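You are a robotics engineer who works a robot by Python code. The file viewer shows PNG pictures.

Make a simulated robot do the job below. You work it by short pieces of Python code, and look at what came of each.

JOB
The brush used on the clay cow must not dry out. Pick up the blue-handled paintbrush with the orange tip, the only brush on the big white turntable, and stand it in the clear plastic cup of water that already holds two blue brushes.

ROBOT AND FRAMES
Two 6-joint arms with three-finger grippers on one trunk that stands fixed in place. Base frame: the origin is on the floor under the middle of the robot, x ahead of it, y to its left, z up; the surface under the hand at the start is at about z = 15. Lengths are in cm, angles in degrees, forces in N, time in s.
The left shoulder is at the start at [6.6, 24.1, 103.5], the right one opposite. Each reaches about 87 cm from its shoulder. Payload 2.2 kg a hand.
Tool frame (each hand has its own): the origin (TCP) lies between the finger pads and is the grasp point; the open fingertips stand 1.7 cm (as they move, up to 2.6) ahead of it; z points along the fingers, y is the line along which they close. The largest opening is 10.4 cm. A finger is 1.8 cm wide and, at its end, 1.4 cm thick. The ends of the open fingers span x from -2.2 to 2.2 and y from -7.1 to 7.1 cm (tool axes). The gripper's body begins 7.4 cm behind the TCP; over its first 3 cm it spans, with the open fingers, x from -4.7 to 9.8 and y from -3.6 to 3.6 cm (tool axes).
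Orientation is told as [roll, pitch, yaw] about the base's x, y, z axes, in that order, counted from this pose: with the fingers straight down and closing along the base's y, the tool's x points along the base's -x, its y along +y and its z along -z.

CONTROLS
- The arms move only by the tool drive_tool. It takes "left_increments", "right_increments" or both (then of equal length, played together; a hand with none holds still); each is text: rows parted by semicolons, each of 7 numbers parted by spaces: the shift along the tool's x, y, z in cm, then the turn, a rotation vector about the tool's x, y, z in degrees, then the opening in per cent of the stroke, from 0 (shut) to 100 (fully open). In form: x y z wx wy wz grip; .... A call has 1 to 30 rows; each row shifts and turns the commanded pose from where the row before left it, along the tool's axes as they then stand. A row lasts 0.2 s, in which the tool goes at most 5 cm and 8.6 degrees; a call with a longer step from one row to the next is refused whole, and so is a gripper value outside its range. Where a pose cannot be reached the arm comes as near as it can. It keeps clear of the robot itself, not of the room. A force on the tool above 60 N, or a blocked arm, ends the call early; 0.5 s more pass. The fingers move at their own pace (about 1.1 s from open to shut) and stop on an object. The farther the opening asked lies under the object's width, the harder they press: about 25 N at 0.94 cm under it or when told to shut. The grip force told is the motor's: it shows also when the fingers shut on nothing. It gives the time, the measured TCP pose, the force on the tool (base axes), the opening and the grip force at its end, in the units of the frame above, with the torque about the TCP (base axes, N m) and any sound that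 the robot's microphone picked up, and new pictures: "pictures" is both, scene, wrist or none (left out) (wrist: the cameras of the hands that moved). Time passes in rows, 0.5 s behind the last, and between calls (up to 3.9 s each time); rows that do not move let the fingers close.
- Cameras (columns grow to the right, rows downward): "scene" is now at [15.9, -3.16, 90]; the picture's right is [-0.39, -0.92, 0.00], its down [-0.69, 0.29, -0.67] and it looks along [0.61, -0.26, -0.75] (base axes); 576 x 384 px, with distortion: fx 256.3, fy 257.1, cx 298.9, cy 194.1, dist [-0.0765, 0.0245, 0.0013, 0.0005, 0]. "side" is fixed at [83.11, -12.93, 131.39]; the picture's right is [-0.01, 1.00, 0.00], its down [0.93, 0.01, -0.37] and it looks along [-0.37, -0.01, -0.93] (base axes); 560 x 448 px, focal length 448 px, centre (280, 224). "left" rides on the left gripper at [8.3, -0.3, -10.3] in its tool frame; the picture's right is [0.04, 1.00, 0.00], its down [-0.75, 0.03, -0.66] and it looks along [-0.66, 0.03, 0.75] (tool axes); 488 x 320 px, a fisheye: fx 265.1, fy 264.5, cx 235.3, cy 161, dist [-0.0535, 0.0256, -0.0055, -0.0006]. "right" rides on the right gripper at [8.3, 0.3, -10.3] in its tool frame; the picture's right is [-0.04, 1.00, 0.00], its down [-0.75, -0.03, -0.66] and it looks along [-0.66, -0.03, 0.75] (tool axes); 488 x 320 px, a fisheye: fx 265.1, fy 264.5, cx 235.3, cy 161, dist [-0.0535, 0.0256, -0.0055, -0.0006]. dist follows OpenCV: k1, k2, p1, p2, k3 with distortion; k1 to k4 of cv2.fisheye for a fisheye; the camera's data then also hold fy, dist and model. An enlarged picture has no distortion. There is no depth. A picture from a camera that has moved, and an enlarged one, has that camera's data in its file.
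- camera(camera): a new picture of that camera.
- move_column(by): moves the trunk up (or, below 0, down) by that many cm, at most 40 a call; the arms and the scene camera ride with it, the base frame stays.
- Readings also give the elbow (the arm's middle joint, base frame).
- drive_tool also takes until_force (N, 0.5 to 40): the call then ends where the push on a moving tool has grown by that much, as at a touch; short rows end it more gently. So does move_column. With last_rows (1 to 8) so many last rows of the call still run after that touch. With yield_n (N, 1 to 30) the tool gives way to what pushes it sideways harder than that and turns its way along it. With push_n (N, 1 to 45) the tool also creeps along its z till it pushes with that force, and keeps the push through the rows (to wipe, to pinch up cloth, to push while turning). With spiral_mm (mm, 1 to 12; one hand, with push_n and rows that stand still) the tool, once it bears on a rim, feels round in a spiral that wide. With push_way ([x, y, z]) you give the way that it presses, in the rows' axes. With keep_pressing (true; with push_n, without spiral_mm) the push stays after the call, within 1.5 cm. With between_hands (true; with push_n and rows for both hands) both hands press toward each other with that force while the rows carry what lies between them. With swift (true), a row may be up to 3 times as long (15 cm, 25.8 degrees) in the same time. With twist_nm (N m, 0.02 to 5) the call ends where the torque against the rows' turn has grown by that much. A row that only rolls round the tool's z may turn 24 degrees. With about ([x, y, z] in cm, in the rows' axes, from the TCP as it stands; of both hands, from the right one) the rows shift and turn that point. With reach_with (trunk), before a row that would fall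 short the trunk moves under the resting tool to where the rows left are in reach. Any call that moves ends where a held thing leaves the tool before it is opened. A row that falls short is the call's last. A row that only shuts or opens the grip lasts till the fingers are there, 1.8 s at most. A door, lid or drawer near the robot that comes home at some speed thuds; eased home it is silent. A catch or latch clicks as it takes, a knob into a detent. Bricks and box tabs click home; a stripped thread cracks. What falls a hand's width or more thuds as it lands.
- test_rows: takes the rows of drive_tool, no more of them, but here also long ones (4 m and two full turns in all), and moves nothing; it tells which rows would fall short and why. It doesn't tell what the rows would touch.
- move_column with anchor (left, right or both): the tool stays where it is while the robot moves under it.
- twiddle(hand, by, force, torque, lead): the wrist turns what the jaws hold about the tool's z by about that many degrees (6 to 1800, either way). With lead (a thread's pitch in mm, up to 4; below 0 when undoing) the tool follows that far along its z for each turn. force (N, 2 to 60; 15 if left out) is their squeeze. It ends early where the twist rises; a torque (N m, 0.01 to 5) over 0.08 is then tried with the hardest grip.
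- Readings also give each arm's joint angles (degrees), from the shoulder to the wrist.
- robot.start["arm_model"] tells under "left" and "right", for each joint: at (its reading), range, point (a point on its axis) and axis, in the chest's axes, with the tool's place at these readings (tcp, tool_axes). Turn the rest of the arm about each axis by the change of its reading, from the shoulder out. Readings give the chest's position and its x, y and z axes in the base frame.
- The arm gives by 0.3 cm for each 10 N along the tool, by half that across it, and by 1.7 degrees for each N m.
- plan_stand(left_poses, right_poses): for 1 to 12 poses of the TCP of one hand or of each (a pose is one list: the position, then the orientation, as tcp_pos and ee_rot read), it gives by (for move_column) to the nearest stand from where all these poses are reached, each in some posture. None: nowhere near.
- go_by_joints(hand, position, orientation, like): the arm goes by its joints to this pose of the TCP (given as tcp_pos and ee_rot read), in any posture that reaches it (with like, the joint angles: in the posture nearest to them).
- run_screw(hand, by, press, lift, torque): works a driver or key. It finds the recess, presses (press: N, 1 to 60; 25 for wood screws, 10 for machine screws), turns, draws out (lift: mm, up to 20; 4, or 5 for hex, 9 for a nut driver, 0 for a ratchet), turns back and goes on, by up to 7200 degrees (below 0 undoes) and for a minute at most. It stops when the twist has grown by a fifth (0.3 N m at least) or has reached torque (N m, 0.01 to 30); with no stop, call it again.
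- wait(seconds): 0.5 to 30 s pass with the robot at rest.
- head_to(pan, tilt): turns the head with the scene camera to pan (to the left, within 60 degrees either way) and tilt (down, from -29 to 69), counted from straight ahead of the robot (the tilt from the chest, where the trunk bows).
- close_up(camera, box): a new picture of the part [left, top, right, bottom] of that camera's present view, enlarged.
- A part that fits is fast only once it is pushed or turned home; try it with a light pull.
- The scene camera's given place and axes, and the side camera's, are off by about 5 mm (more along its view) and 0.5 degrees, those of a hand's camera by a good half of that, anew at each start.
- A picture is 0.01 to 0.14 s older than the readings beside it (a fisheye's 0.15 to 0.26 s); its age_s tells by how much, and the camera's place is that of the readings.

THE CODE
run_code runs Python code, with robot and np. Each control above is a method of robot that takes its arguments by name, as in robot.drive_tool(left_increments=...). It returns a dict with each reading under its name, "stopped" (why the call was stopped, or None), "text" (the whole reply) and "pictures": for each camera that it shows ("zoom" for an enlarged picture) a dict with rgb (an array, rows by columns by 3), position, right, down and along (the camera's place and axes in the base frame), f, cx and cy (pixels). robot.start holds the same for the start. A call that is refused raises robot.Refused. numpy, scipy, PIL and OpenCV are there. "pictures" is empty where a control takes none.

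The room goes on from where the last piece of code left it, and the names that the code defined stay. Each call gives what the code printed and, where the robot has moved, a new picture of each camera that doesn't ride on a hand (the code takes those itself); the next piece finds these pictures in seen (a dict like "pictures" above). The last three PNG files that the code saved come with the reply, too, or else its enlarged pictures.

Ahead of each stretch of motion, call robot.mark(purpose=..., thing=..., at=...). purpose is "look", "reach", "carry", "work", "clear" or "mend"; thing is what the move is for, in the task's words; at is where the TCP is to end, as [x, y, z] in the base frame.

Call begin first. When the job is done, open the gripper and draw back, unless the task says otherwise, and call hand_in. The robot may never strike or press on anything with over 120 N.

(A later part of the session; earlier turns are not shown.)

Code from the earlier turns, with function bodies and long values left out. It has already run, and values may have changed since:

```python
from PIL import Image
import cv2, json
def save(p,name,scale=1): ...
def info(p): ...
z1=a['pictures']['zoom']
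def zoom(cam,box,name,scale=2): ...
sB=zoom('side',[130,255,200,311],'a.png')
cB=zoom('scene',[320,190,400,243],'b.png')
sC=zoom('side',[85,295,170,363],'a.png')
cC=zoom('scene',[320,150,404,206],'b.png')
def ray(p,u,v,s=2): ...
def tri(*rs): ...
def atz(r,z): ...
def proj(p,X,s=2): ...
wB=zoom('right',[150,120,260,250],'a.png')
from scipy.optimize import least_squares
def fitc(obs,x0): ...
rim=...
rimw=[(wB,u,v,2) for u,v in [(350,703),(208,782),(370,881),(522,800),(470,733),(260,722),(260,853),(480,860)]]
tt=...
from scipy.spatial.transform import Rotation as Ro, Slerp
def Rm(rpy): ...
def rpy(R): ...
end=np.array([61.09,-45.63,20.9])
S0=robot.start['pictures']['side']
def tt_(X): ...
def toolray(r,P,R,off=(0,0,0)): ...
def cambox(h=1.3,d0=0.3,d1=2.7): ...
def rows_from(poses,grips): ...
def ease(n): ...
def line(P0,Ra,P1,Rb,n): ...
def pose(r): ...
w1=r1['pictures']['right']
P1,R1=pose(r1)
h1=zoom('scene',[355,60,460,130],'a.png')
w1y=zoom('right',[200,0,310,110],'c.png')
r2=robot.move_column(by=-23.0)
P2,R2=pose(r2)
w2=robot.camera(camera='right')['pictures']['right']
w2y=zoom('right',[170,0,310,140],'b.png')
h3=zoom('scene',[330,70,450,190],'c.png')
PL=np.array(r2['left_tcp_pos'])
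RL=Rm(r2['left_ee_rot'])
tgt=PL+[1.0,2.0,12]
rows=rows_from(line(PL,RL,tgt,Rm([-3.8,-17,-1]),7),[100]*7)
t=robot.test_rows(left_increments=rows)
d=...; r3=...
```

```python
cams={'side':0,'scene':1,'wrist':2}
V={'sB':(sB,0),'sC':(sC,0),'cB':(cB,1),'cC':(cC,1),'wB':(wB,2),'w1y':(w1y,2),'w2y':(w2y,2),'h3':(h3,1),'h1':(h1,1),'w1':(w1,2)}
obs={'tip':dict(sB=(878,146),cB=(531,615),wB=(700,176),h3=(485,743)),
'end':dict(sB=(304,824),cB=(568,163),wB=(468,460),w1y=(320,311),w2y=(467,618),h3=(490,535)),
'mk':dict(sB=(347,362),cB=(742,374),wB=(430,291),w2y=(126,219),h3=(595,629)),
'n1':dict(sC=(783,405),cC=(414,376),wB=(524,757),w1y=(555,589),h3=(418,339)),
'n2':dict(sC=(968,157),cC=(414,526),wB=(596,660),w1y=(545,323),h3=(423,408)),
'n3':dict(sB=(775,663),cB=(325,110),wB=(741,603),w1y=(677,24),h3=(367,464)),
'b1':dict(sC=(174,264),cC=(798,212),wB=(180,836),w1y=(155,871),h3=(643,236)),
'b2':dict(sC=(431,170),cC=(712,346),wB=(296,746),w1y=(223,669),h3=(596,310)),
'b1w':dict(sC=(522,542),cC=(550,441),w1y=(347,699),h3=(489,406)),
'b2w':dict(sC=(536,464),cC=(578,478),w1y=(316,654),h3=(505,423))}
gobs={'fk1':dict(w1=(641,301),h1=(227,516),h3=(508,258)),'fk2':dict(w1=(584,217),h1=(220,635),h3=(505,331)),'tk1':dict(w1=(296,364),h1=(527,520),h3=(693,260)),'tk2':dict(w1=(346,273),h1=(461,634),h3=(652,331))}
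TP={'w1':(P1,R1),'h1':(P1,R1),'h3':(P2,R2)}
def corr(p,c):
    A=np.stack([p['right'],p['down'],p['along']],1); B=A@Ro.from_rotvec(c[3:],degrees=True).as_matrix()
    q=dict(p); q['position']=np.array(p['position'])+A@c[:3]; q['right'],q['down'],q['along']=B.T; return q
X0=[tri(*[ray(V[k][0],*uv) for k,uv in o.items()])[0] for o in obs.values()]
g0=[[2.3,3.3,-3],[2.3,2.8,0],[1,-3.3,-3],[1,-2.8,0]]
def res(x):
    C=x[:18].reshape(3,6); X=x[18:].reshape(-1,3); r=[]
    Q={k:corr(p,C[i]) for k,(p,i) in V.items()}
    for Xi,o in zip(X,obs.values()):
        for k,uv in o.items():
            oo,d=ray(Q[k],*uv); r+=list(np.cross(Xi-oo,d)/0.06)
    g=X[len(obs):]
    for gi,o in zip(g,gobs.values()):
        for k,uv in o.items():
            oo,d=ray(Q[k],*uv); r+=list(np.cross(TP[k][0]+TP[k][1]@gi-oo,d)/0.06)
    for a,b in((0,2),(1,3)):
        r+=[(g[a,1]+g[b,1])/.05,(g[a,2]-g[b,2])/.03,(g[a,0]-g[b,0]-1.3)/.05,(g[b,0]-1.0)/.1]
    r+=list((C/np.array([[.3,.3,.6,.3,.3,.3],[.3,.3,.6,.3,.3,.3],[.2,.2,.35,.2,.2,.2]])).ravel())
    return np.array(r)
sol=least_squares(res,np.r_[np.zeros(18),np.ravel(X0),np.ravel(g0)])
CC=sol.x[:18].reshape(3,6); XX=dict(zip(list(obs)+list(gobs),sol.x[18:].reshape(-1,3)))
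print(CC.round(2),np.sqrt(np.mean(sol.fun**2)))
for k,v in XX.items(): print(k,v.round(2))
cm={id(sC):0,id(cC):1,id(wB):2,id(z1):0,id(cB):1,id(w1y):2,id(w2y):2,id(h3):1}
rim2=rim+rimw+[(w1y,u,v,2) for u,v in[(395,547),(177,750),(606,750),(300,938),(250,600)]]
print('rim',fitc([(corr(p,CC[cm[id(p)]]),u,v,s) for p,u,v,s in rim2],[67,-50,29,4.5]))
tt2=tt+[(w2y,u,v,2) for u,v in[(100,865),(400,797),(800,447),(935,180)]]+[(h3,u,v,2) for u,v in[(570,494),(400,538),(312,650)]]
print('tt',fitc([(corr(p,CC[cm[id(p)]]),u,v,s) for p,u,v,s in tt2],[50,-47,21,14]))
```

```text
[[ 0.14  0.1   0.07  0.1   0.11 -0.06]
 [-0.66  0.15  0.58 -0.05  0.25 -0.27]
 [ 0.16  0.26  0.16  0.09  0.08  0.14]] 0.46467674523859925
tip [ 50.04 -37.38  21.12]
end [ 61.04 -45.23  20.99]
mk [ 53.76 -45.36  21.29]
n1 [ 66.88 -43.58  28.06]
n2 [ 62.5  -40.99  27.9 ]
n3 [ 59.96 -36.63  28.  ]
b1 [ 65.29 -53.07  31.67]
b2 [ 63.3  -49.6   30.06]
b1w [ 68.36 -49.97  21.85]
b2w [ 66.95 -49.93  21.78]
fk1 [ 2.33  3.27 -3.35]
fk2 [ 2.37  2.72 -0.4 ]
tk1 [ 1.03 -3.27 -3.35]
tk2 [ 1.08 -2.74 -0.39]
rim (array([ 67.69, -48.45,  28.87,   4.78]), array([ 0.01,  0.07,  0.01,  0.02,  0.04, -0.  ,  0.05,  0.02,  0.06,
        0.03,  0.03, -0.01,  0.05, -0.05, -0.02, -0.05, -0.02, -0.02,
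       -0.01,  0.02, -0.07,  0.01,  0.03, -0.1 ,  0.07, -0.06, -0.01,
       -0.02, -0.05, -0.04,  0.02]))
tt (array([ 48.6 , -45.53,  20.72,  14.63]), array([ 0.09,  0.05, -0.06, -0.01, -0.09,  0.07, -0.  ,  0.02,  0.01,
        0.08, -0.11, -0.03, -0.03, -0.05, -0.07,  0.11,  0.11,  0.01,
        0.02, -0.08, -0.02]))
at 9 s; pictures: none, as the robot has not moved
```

```python
tip=XX['tip'];end=XX['end']; ub=(end-tip); ub[2]=0; ub/=np.linalg.norm(ub); vb=np.array([-ub[1],ub[0],0]); yawb=np.degrees(np.arctan2(ub[1],ub[0]))
Rg=Rm([0.8,0,yawb]); print(Rg.round(3),yawb)
G=end-1.4*ub-0.05*vb; G[2]=20.77
Pg=G-Rg[:,2]*2.6; print(Pg)
P3,R3=pose(r3)
robot.mark(purpose='reach',thing='blue-handled paintbrush with the orange tip',at=[float(x) for x in Pg])
n=8; e=ease(n); sl=Slerp([0,1],Ro.from_matrix([R3,Rg])); Pt=Pg+[0,0,0.8]
poses=[]
for s in e:
    a=min(1,s/0.55); poses.append((np.r_[P3[:2]+(Pt-P3)[:2]*a,P3[2]+(Pt[2]-P3[2])*s],sl(a).as_matrix()))
rows=rows_from(poses,[14]*n)
t=robot.test_rows(right_increments=rows); print(t['text'])
assert 'every row' in t['text']
r4=robot.drive_tool(right_increments=rows,pictures='wrist'); print(r4['text'])
P4,R4=pose(r4)
w4=zoom('right',[185,50,285,150],'a.png')
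h4=zoom('scene',[350,125,416,169],'b.png')
print(proj(corr(w4,CC[2]),[end,end-3*ub]),proj(corr(h4,CC[1]),[end,end-3*ub]))
```

```text
[[-0.814  0.581  0.008]
 [ 0.581  0.814  0.011]
 [ 0.     0.014 -1.   ]] -35.499467648161676
[ 59.85217619 -44.48358369  23.36974656]
every row is in reach
t: 10.7
left_tcp_pos: [47.4, 25.52, 39.24]
left_ee_rot: [-0.2, -15.8, -2.0]
left_ft_force: [-0.8, -0.3, 0.3]
left_moment: [0.02, 0.02, 0.05]
left_opening: 10.43
left_gripper_force: 0.0
left_joint angles: [21.6, 5.3, 0.0, 128.5, 5.9, -105.9, 1.8]
left_elbow: [13.48, 27.32, 45.6]
right_tcp_pos: [59.81, -44.69, 24.13]
right_ee_rot: [0.8, -0.3, -35.6]
right_ft_force: [-0.4, 0.1, -0.5]
right_moment: [-0.01, 0.0, 0.03]
right_opening: 1.43
right_gripper_force: 0.0
right_joint angles: [51.1, 22.7, 0.0, 58.2, 21.5, -82.7, 23.7]
right_elbow: [29.35, -37.11, 51.75]
right joints allow a turn about the tool's z of: [140.0, -190.0]
trunk travel left (down, up): [0.0, 74.2]
chest position: [12.41, 0.01, 80.82]
chest axes: [[0.8809, 0.0, -0.4733], [0.0, 1.0, 0.0001], [0.4733, -0.0001, 0.8809]]
head pan, tilt: [-22.9, 48.3]
[[504.65469616 824.27215848]
 [485.68556388 423.91490401]] [[488.71266304 475.47398777]
 [485.83594861 592.19371542]]
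at 11 s; pictures: scene, side, a.png, b.png
```

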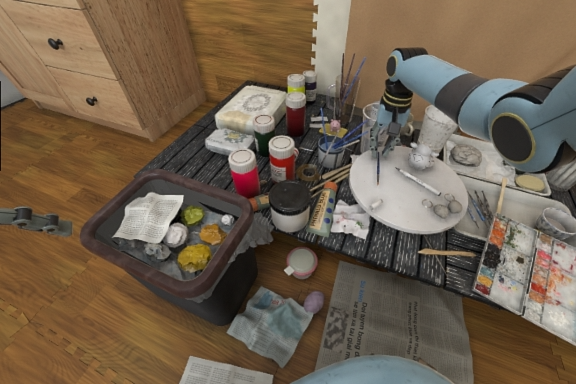

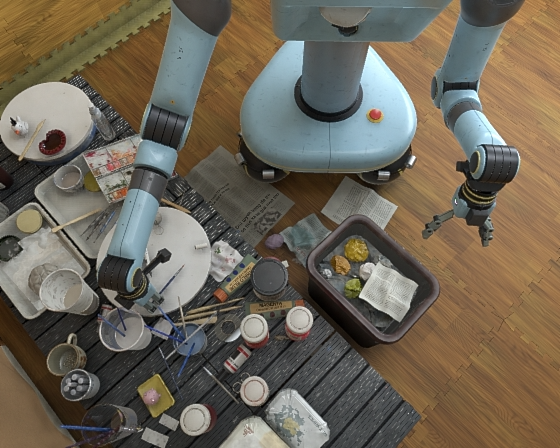

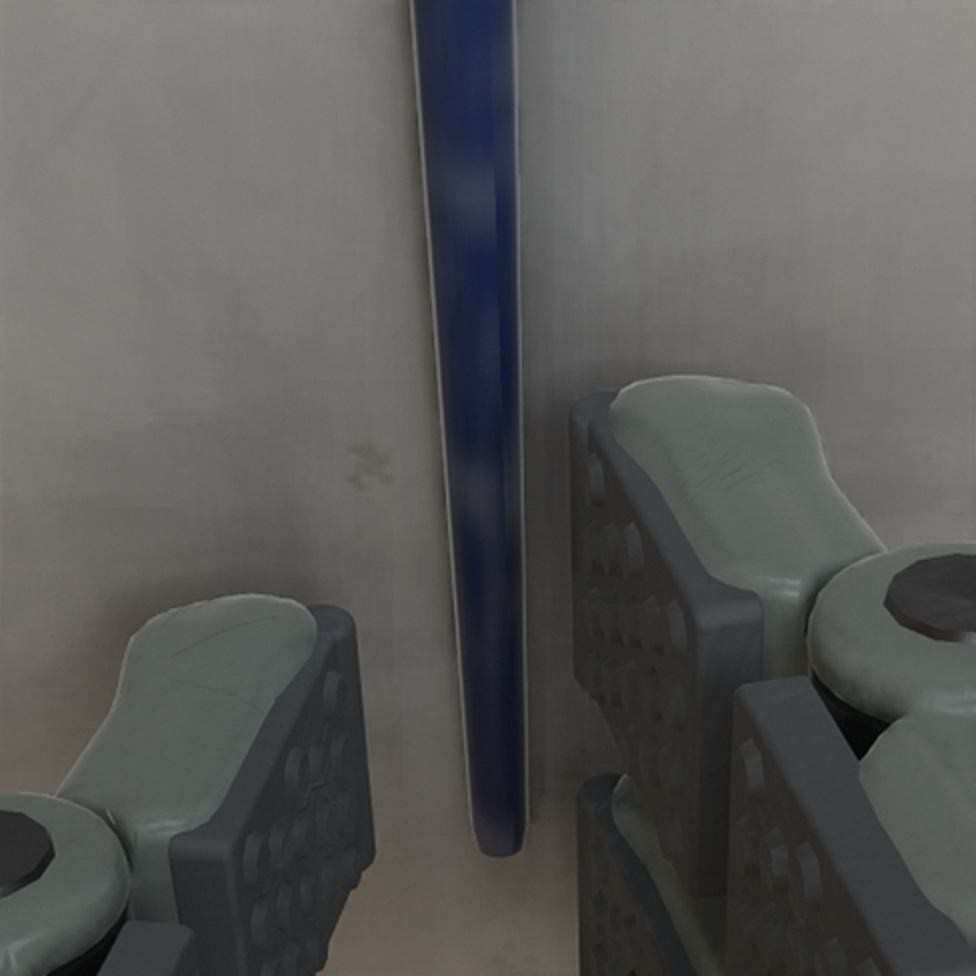

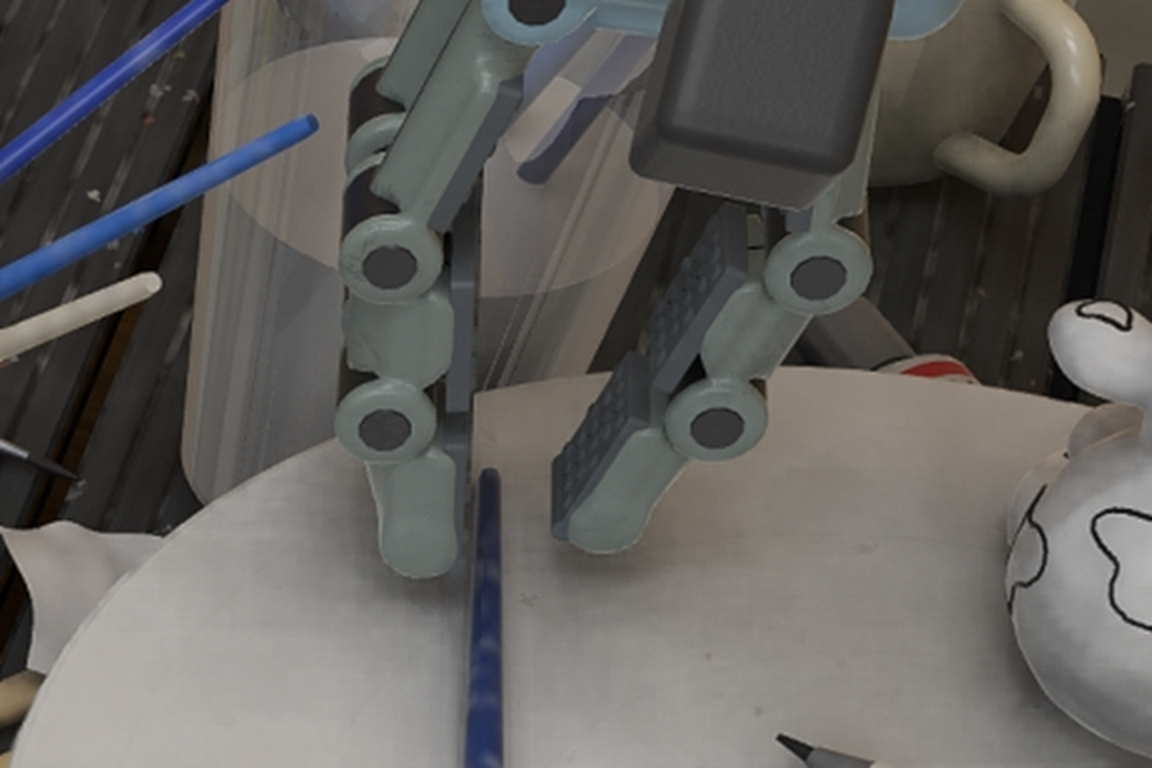

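```python
Rg=Rm([0.1,0,yawb]); sl=Slerp([0,1],Ro.from_matrix([R4,Rg]))
Pg=end-1.45*ub-0.03*vb
zs=[P4[2],23.85,23.65,23.55,23.47,23.39,23.31,23.23,23.15,23.07,22.99]
poses=[]
for i,z in enumerate(zs):
    a=min(1,i/2); poses.append((np.r_[P4[:2]+(Pg-P4)[:2]*a,z],sl(a).as_matrix()))
r5=robot.drive_tool(right_increments=rows_from(poses,[14]*(len(zs)-1)),until_force=1.8,pictures='wrist'); print(r5['text'])
P5,R5=pose(r5)
w5=zoom('right',[185,50,285,150],'a.png')
h5=zoom('scene',[350,125,416,169],'b.png')
```

```text
t: 12.7
left_tcp_pos: [47.49, 25.47, 39.19]
left_ee_rot: [-0.2, -15.8, -2.0]
left_ft_force: [0.4, 0.7, -0.6]
left_moment: [0.0, -0.01, 0.0]
left_opening: 10.43
left_gripper_force: 0.0
left_joint angles: [21.6, 5.3, 0.0, 128.5, 5.9, -105.9, 1.8]
left_elbow: [13.48, 27.32, 45.6]
right_tcp_pos: [59.97, -44.3, 23.4]
right_ee_rot: [0.2, 0.1, -35.6]
right_ft_force: [-0.3, -1.2, 0.2]
right_moment: [-0.08, -0.01, 0.04]
right_opening: 1.43
right_gripper_force: 0.0
right_joint angles: [52.3, 21.8, 0.0, 55.5, 20.2, -81.7, 23.3]
right_elbow: [29.87, -36.99, 51.76]
right joints allow a turn about the tool's z of: [140.0, -190.0]
trunk travel left (down, up): [0.0, 74.2]
chest position: [12.4, 0.02, 80.82]
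chest axes: [[0.8809, 0.0, -0.4733], [0.0, 1.0, 0.0], [0.4733, 0.0, 0.8809]]
head pan, tilt: [-22.9, 48.3]
stopped in row 8 (right hand): the force on the tool changed by as much as was asked; the commanded pose now lies on the row's line, as far along as the tool got
at 13 s; pictures: scene, side, a.png, b.png
```

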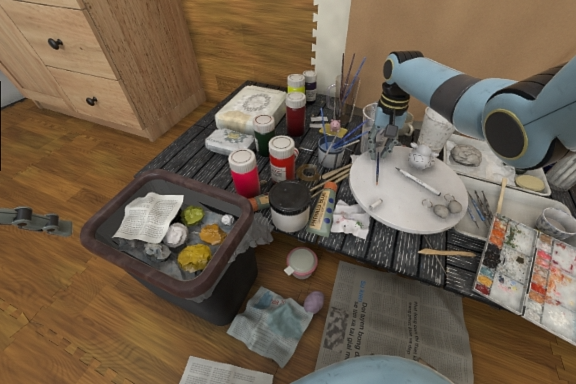

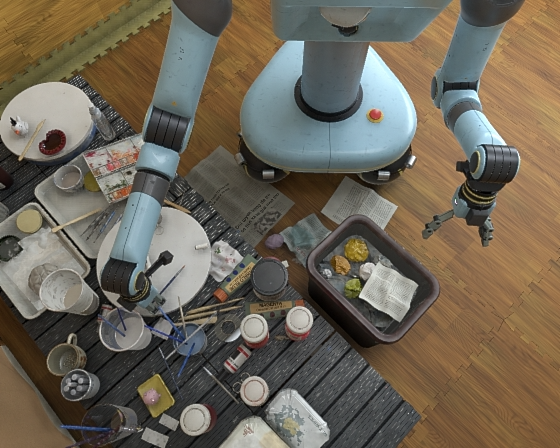

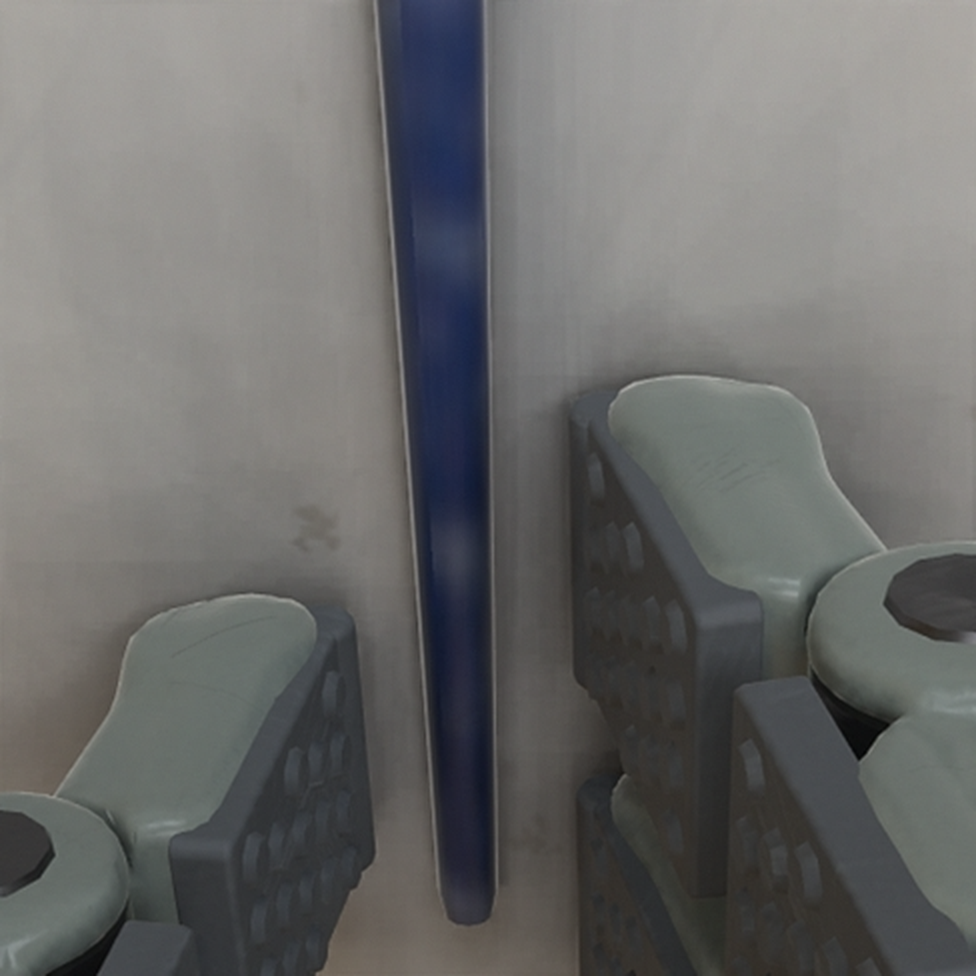

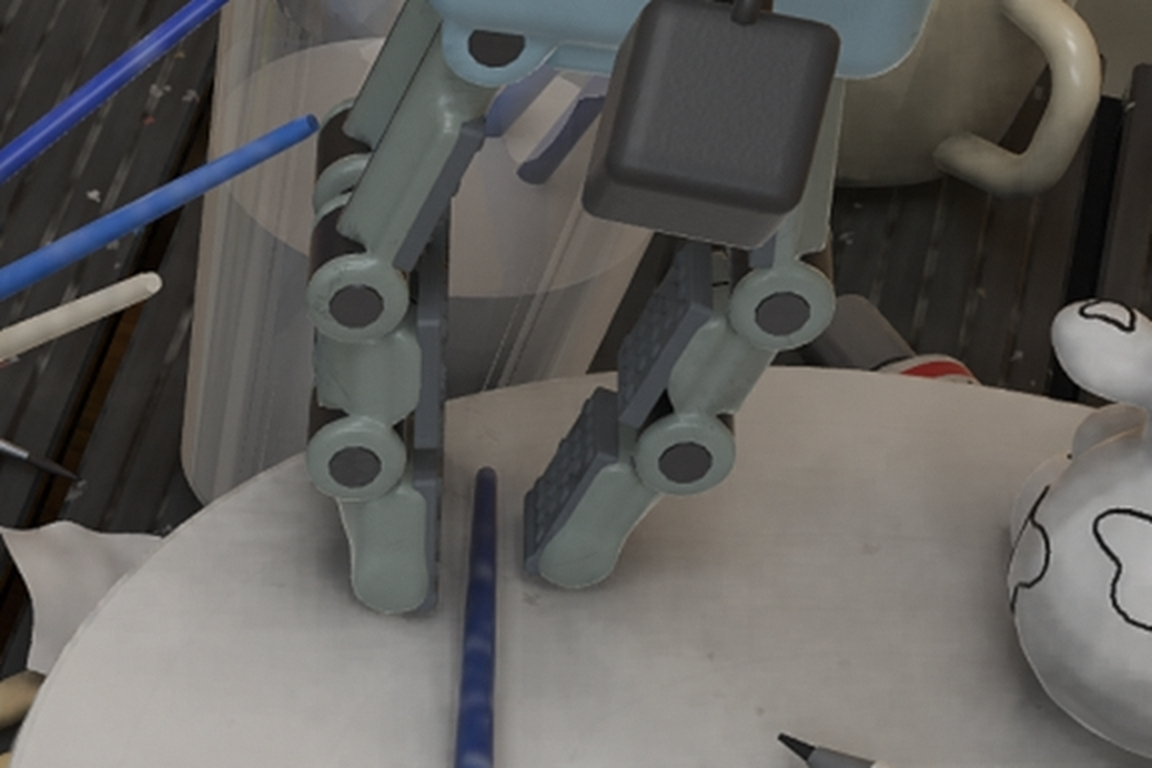

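```python
r6=robot.drive_tool(right_increments='0 0 0 0 0 0 0',pictures='wrist'); print(r6['text'])
P6,R6=pose(r6)
w6=zoom('right',[185,50,285,150],'a.png')
h6=zoom('scene',[340,125,430,185],'b.png')
```

```text
t: 13.6
left_tcp_pos: [47.48, 25.47, 39.17]
left_ee_rot: [-0.2, -15.8, -2.0]
left_ft_force: [0.5, -0.7, 0.2]
left_mean force: [-0.17, 0.09, -0.04]
left_moment: [0.02, 0.02, -0.06]
left_opening: 10.43
left_gripper_force: 0.1
left_joint angles: [21.6, 5.3, 0.0, 128.4, 5.9, -105.9, 1.8]
left_elbow: [13.48, 27.32, 45.6]
right_tcp_pos: [60.0, -44.36, 23.45]
right_ee_rot: [0.1, 0.1, -35.6]
right_ft_force: [-0.4, -0.3, 4.0]
right_mean force: [-0.48, 0.12, 2.97]
right_moment: [0.0, 0.06, -0.01]
right_opening: 0.01
right_gripper_force: 18.9
right_joint angles: [52.6, 21.8, 0.0, 55.3, 20.1, -81.9, 23.2]
right_elbow: [30.01, -36.81, 52.14]
right joints allow a turn about the tool's z of: [140.0, -190.0]
trunk travel left (down, up): [0.0, 74.2]
chest position: [12.39, 0.03, 80.82]
chest axes: [[0.881, -0.0001, -0.4731], [0.0, 1.0, -0.0001], [0.4731, 0.0001, 0.881]]
head pan, tilt: [-22.9, 48.3]
at 14 s; pictures: scene, side, a.png, b.png
```

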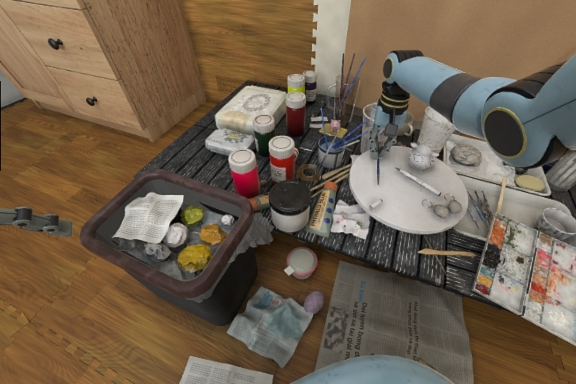

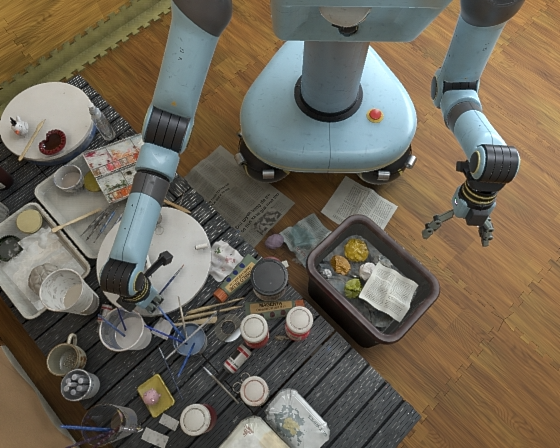

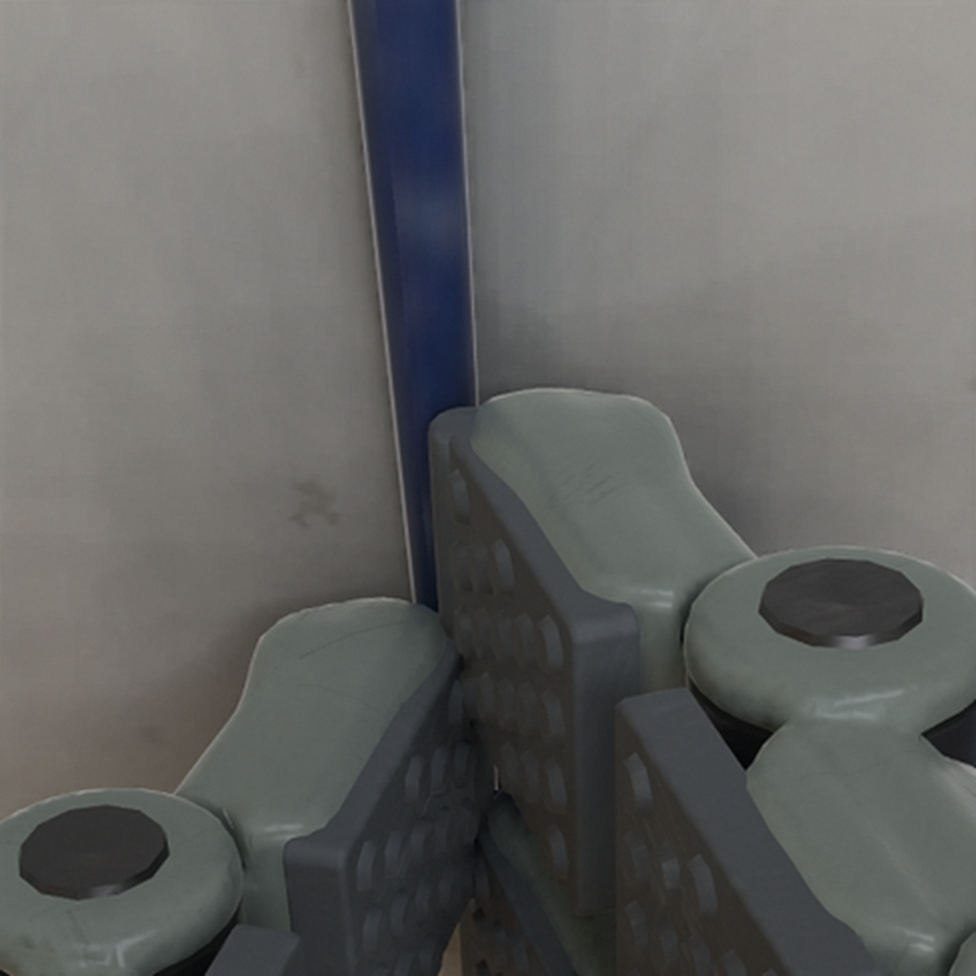

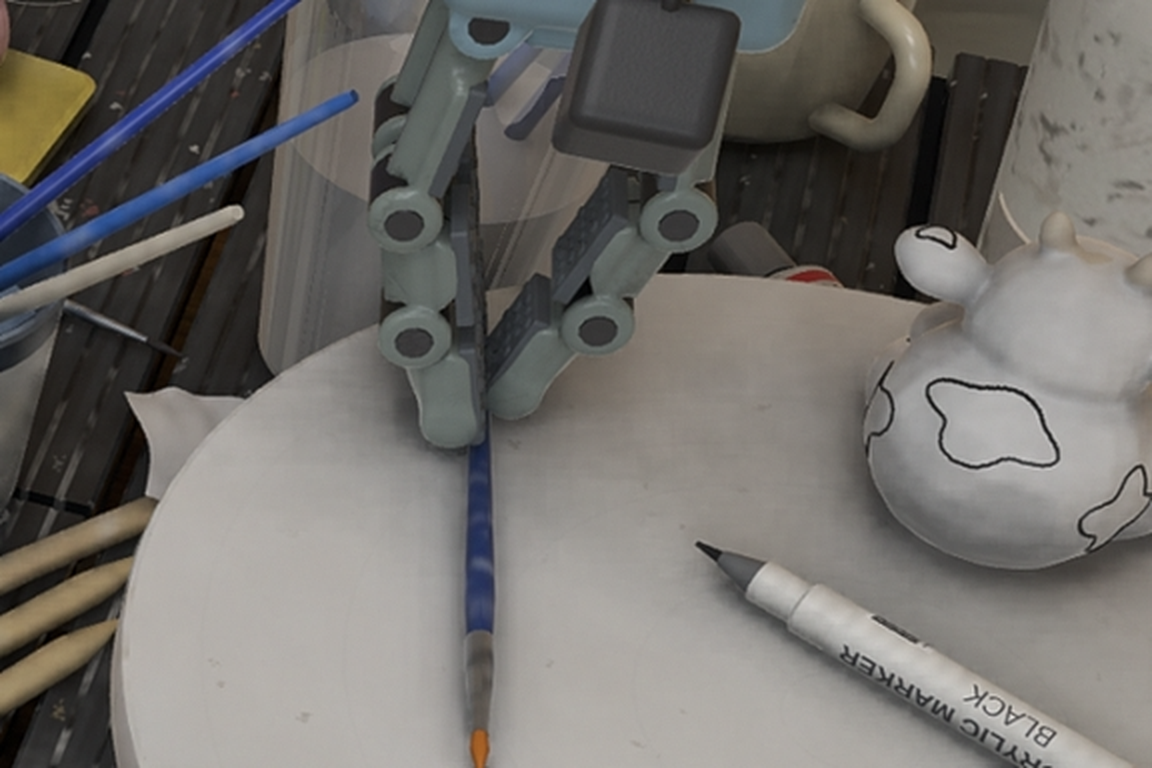

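```python
def cr_(p,i,u,v): return ray(corr(p,CC[i]),u,v)
print('stain',tri(cr_(w4,2,370,464),cr_(h4,1,529,599),cr_(w2y,2,414,436),cr_(sB,0,395,657),cr_(cB,1,588,261),cr_(w1y,2,283,166)))
print('stain5',tri(cr_(w5,2,315,528),cr_(h5,1,531,600)))
print('end4',tri(cr_(w4,2,500,842),cr_(h4,1,490,475),cr_(w2y,2,467,616),cr_(sB,0,304,824)))
print('end5',tri(cr_(w5,2,468,910),cr_(h5,1,486,474)))
for nm,a,b in [('pad tip',(590,394),(428,610)),('finger tip',(690,377),(392,612)),('thumb pad',(335,605),(533,570)),('thumb tip',(240,595),(572,587))]:
    X=tri(cr_(w5,2,*a),cr_(h5,1,*b)); print(nm,X,(R5.T@(X[0]-P5)).round(2))
s6=zoom('side',[130,270,180,310],'a.png')
w6b=zoom('right',[205,75,265,135],'b.png')
h6b=zoom('scene',[363,146,396,168],'c.png')
print(w6['age_s'])
```

```text
stain (array([ 58.37, -44.18,  20.81]), [0.09, 0.02, 0.09, 0.02, 0.05, 0.05])
stain5 (array([ 58.26, -44.16,  20.87]), [0.02, 0.02])
end4 (array([ 61.04, -45.21,  21.06]), [0.11, 0.05, 0.1, 0.01])
end5 (array([ 60.93, -45.09,  21.13]), [0.04, 0.04])
pad tip (array([ 58.51, -42.32,  21.06]), [0.02, 0.02]) [2.34 0.75 2.35]
finger tip (array([ 58.8 , -41.85,  20.95]), [0.0, 0.0]) [2.37 1.3  2.46]
thumb pad (array([ 58.57, -44.28,  21.22]), [0.0, 0.0]) [ 1.15 -0.81  2.18]
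thumb tip (array([ 58.24, -44.83,  20.96]), [0.04, 0.04]) [ 1.09 -1.45  2.44]
0.235
at 14 s; pictures: a.png, b.png, c.png
```

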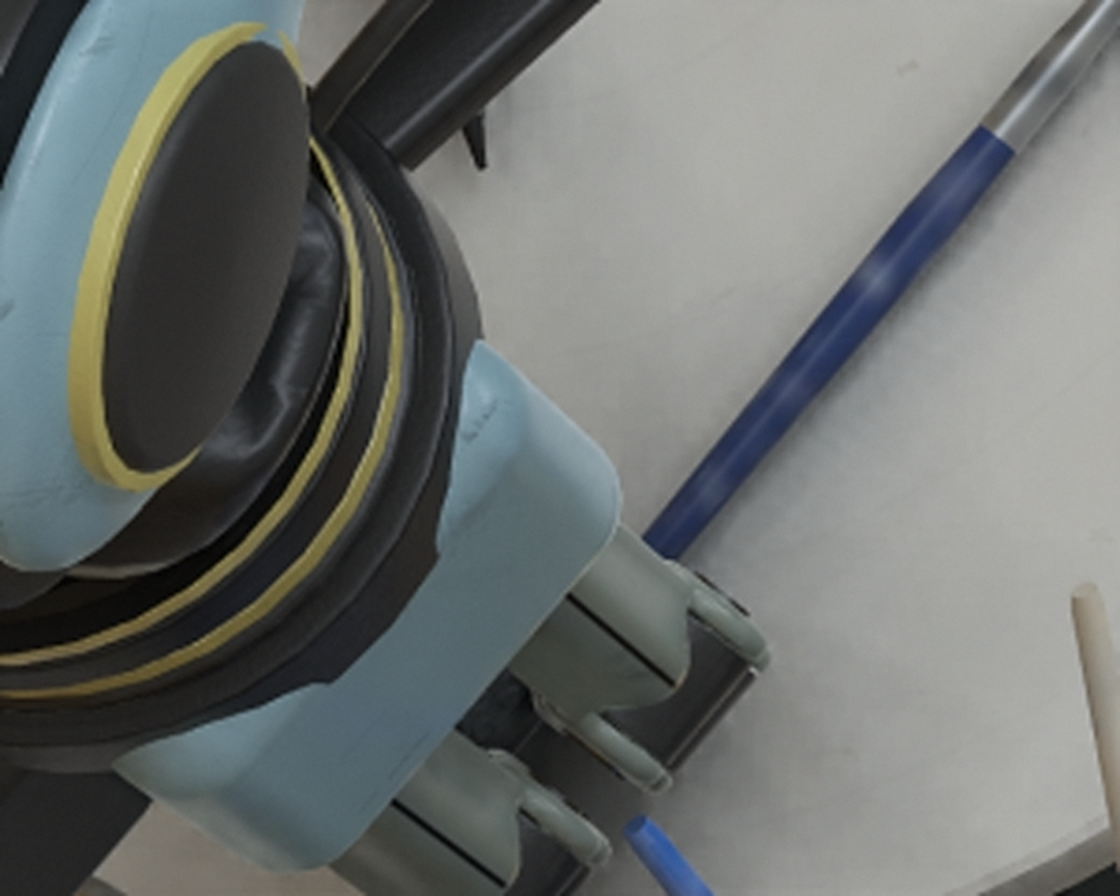

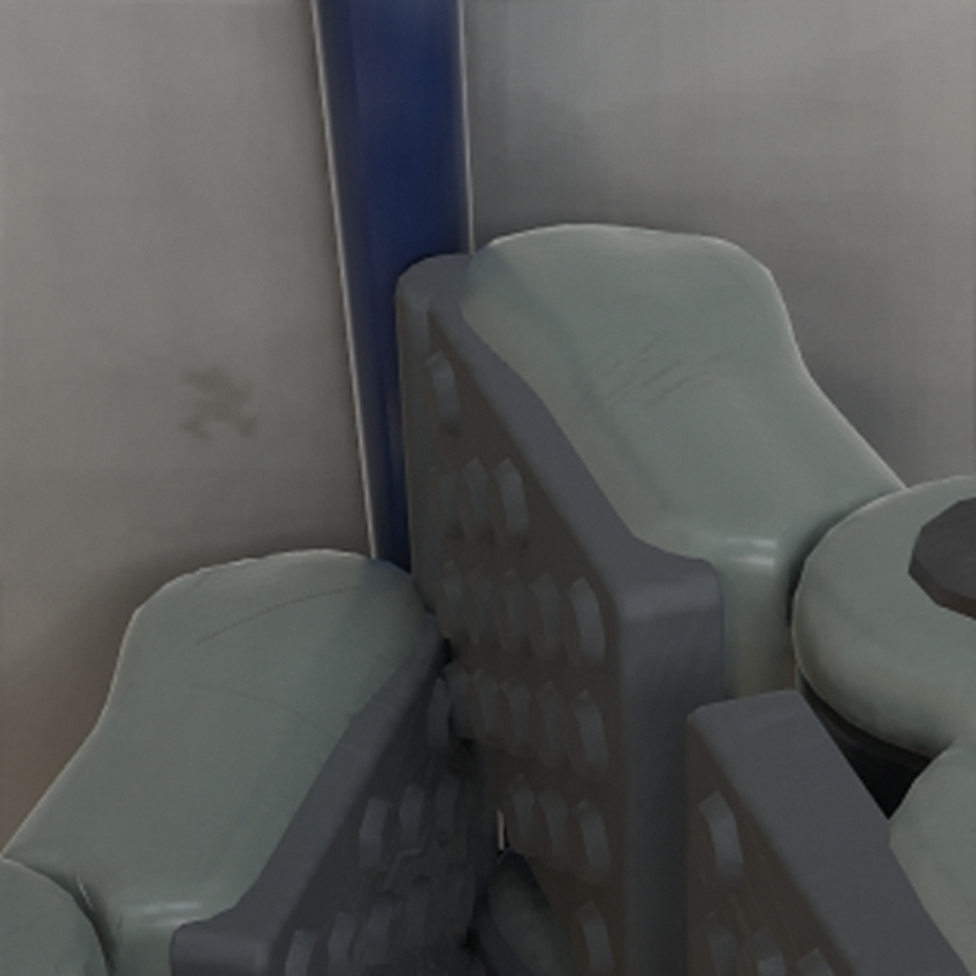

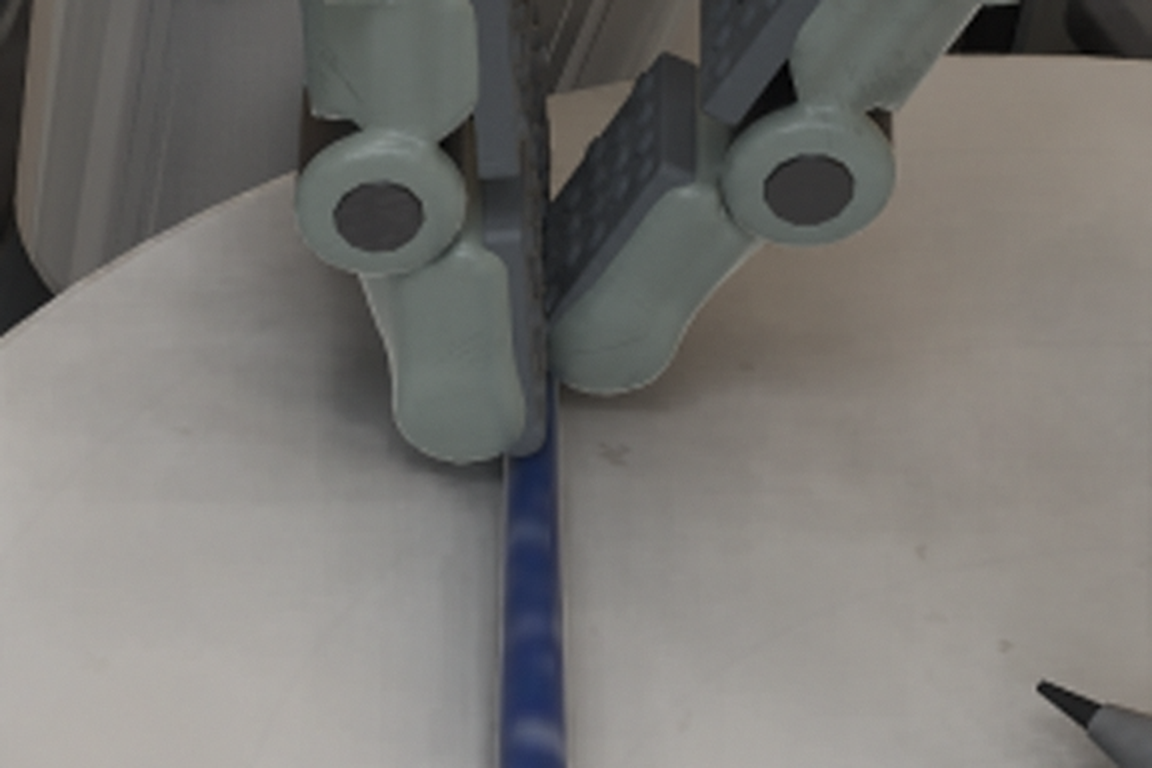

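```python
h6c=zoom('scene',[350,125,416,169],'b.png')
def shift(a,b,box):
    l,t,r_,bt=box
    A=cv2.cvtColor(a['rgb'],cv2.COLOR_RGB2GRAY).astype('float32')[t:bt,l:r_];B=cv2.cvtColor(b['rgb'],cv2.COLOR_RGB2GRAY).astype('float32')[t:bt,l:r_]
    M=np.eye(2,3,dtype='float32'); _,M=cv2.findTransformECC(A,B,M,cv2.MOTION_TRANSLATION); return M[:,2].round(2)
for nm,b in [('cow',(495,230,576,340)),('edge',(0,290,100,384)),('edge2',(440,192,510,215)),('mug',(460,10,570,110)),('n3',(0,120,90,190)),('mk',(375,355,440,384))]:
    print(nm,shift(h4,h5,b),shift(h5,h6c,b))
print(h5['f'], np.linalg.norm(h5['position']-end))
```

```text
cow [1.12 0.38] [-0.41  0.34]
edge [-0.04  0.11] [-0.19  0.39]
edge2 [0.03 0.04] [ 0.37 -0.14]
mug [-0.03  0.12] [-0.24  0.41]
n3 [-0.    0.09] [-0.16  0.39]
mk [ 0.64 -0.16] [ 0.19 -0.33]
2166.2 75.78383875534438
at 14 s; pictures: b.png
```

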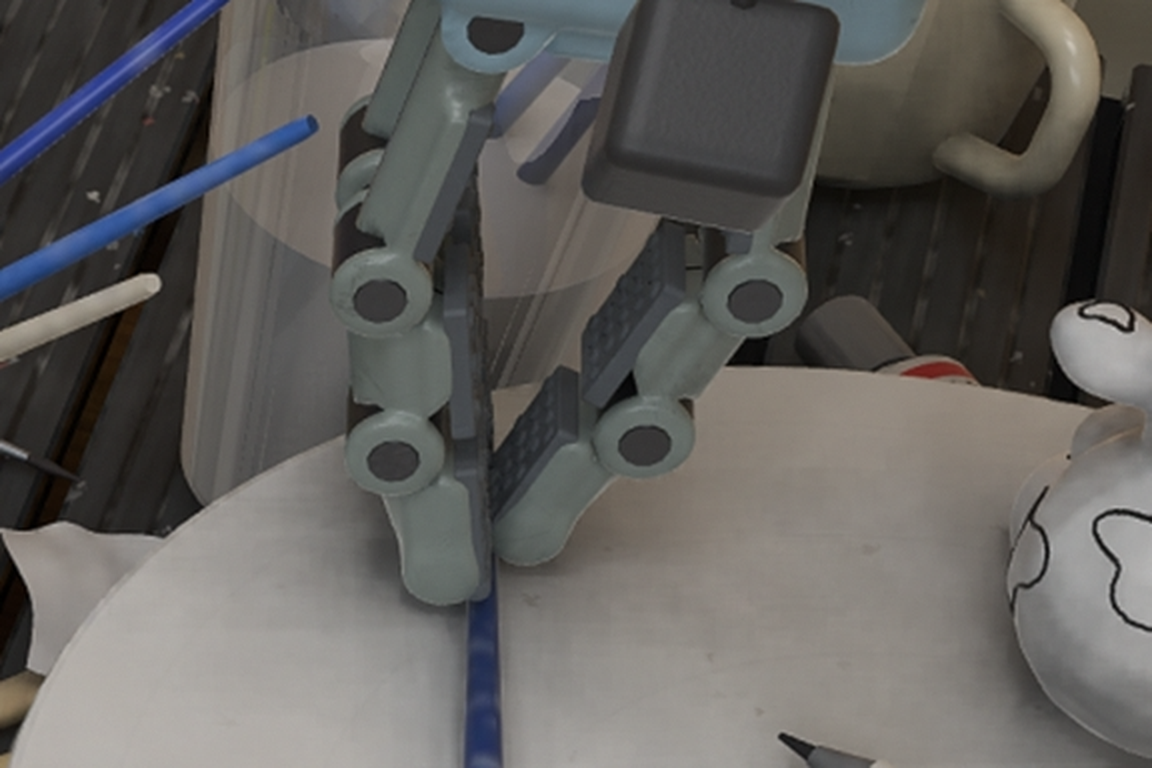

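```python
Pn=P6-1.55*ub; Pn[2]=23.15
robot.mark(purpose='mend',thing='blue-handled paintbrush with the orange tip',at=[float(x) for x in Pn])
r7=robot.drive_tool(right_increments='0.2 0 -0.3 0 0 0 10; 0.6 0 0 0 0 0 10; 0.6 0 0 0 0 0 10; 0.15 0 0.05 0 0 0 10; 0 0 0.15 0 0 0 10; 0 0 0.15 0 0 0 10; 0 0 0.12 0 0 0 10; 0 0 0.1 0 0 0 10',pictures='wrist'); print(r7['text'])
P7,R7=pose(r7)
w7=zoom('right',[185,50,285,150],'a.png')
h7=zoom('scene',[350,125,416,169],'b.png')
```

```text
t: 15.4
left_tcp_pos: [47.49, 25.47, 39.21]
left_ee_rot: [-0.3, -15.8, -2.0]
left_ft_force: [-0.2, 0.1, 1.6]
left_moment: [-0.01, 0.04, 0.03]
left_opening: 10.43
left_gripper_force: 0.0
left_joint angles: [21.6, 5.3, 0.0, 128.4, 5.9, -105.9, 1.8]
left_elbow: [13.48, 27.32, 45.6]
right_tcp_pos: [58.7, -43.32, 23.28]
right_ee_rot: [0.1, 0.1, -35.6]
right_ft_force: [-1.8, -0.6, 6.0]
right_moment: [0.03, 0.06, -0.04]
right_opening: 1.01
right_gripper_force: 0.1
right_joint angles: [49.1, 21.6, 0.0, 60.5, 20.4, -83.3, 25.1]
right_elbow: [28.23, -36.85, 51.07]
right joints allow a turn about the tool's z of: [140.0, -190.0]
trunk travel left (down, up): [0.0, 74.2]
chest position: [12.37, 0.04, 80.84]
chest axes: [[0.8812, -0.0002, -0.4727], [0.0001, 1.0, -0.0003], [0.4727, 0.0002, 0.8812]]
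head pan, tilt: [-22.9, 48.3]
at 15 s; pictures: scene, side, a.png, b.png
```

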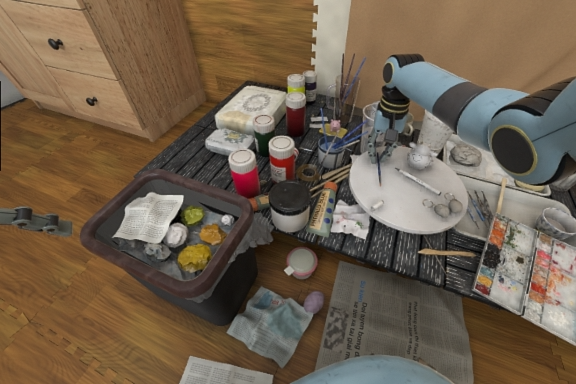

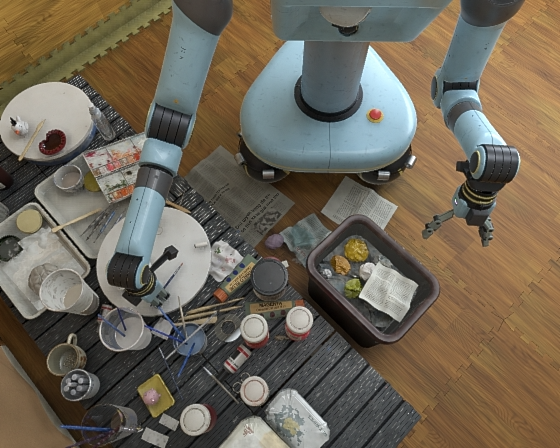

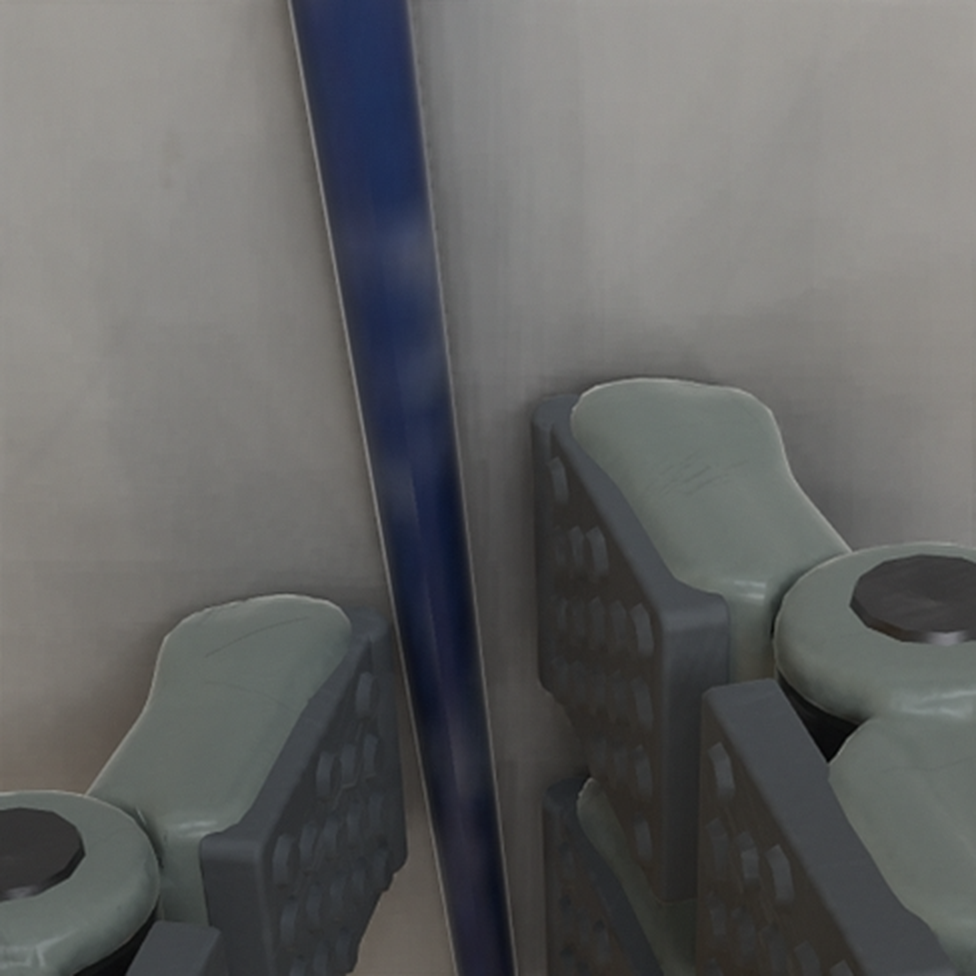

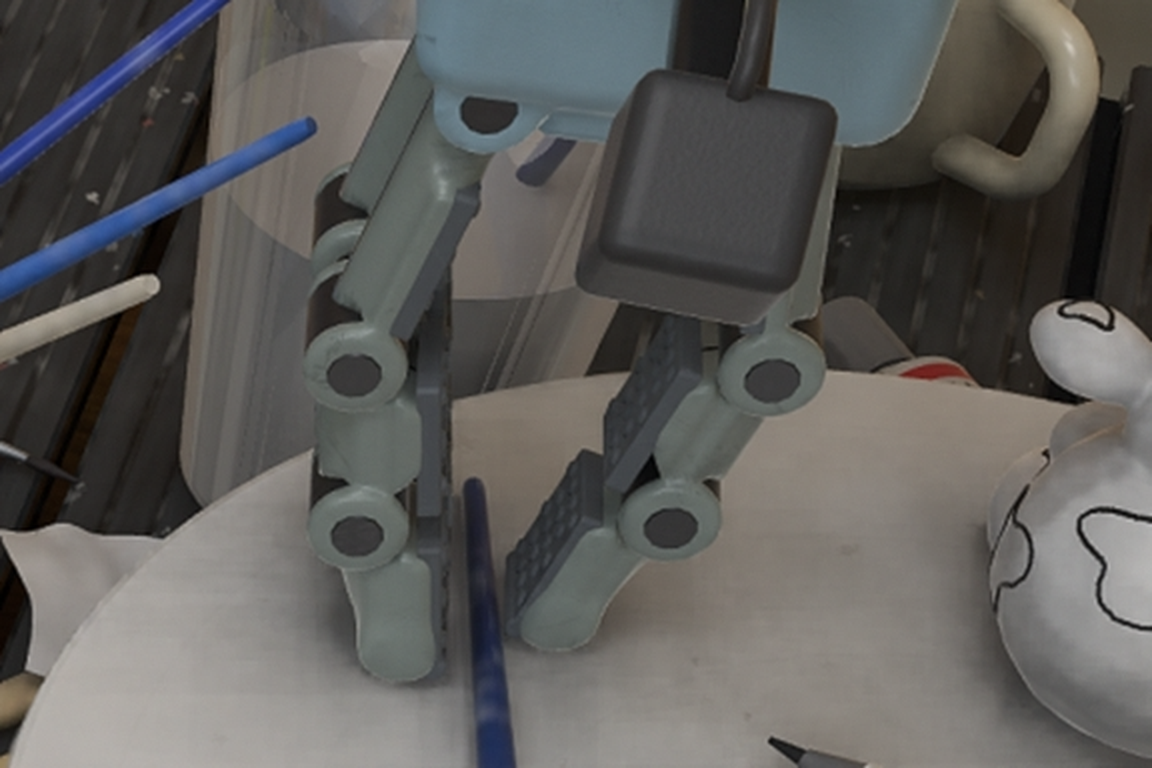

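```python
r8=robot.drive_tool(right_increments='0 0 0 0 0 0 1.2; 0 0 0 0 0 0 1.2',pictures='wrist'); print(r8['text'])
P8,R8=pose(r8)
w8=zoom('right',[185,50,285,150],'a.png')
h8=zoom('scene',[345,140,420,190],'b.png')
```

```text
t: 20.8
left_tcp_pos: [47.48, 25.48, 39.2]
left_ee_rot: [-0.3, -15.8, -1.9]
left_ft_force: [0.1, -0.1, 0.8]
left_mean force: [-0.08, -0.03, -0.1]
left_moment: [-0.02, -0.01, 0.02]
left_opening: 10.43
left_gripper_force: 0.2
left_joint angles: [21.6, 5.3, 0.0, 128.5, 5.9, -105.9, 1.9]
left_elbow: [13.48, 27.32, 45.6]
right_tcp_pos: [58.72, -43.5, 23.29]
right_ee_rot: [0.1, 0.1, -35.6]
right_ft_force: [-0.2, 0.0, 5.8]
right_mean force: [-0.84, -0.25, 5.76]
right_moment: [0.01, 0.0, -0.02]
right_opening: 0.46
right_gripper_force: 12.9
right_joint angles: [49.2, 21.6, 0.0, 60.3, 20.4, -83.2, 25.0]
right_elbow: [28.2, -36.58, 51.34]
right joints allow a turn about the tool's z of: [140.0, -190.0]
trunk travel left (down, up): [0.0, 74.2]
chest position: [12.38, 0.04, 80.83]
chest axes: [[0.8811, -0.0001, -0.4729], [0.0, 1.0, -0.0002], [0.4729, 0.0002, 0.8811]]
head pan, tilt: [-22.9, 48.3]
at 21 s; pictures: scene, side, a.png, b.png
```

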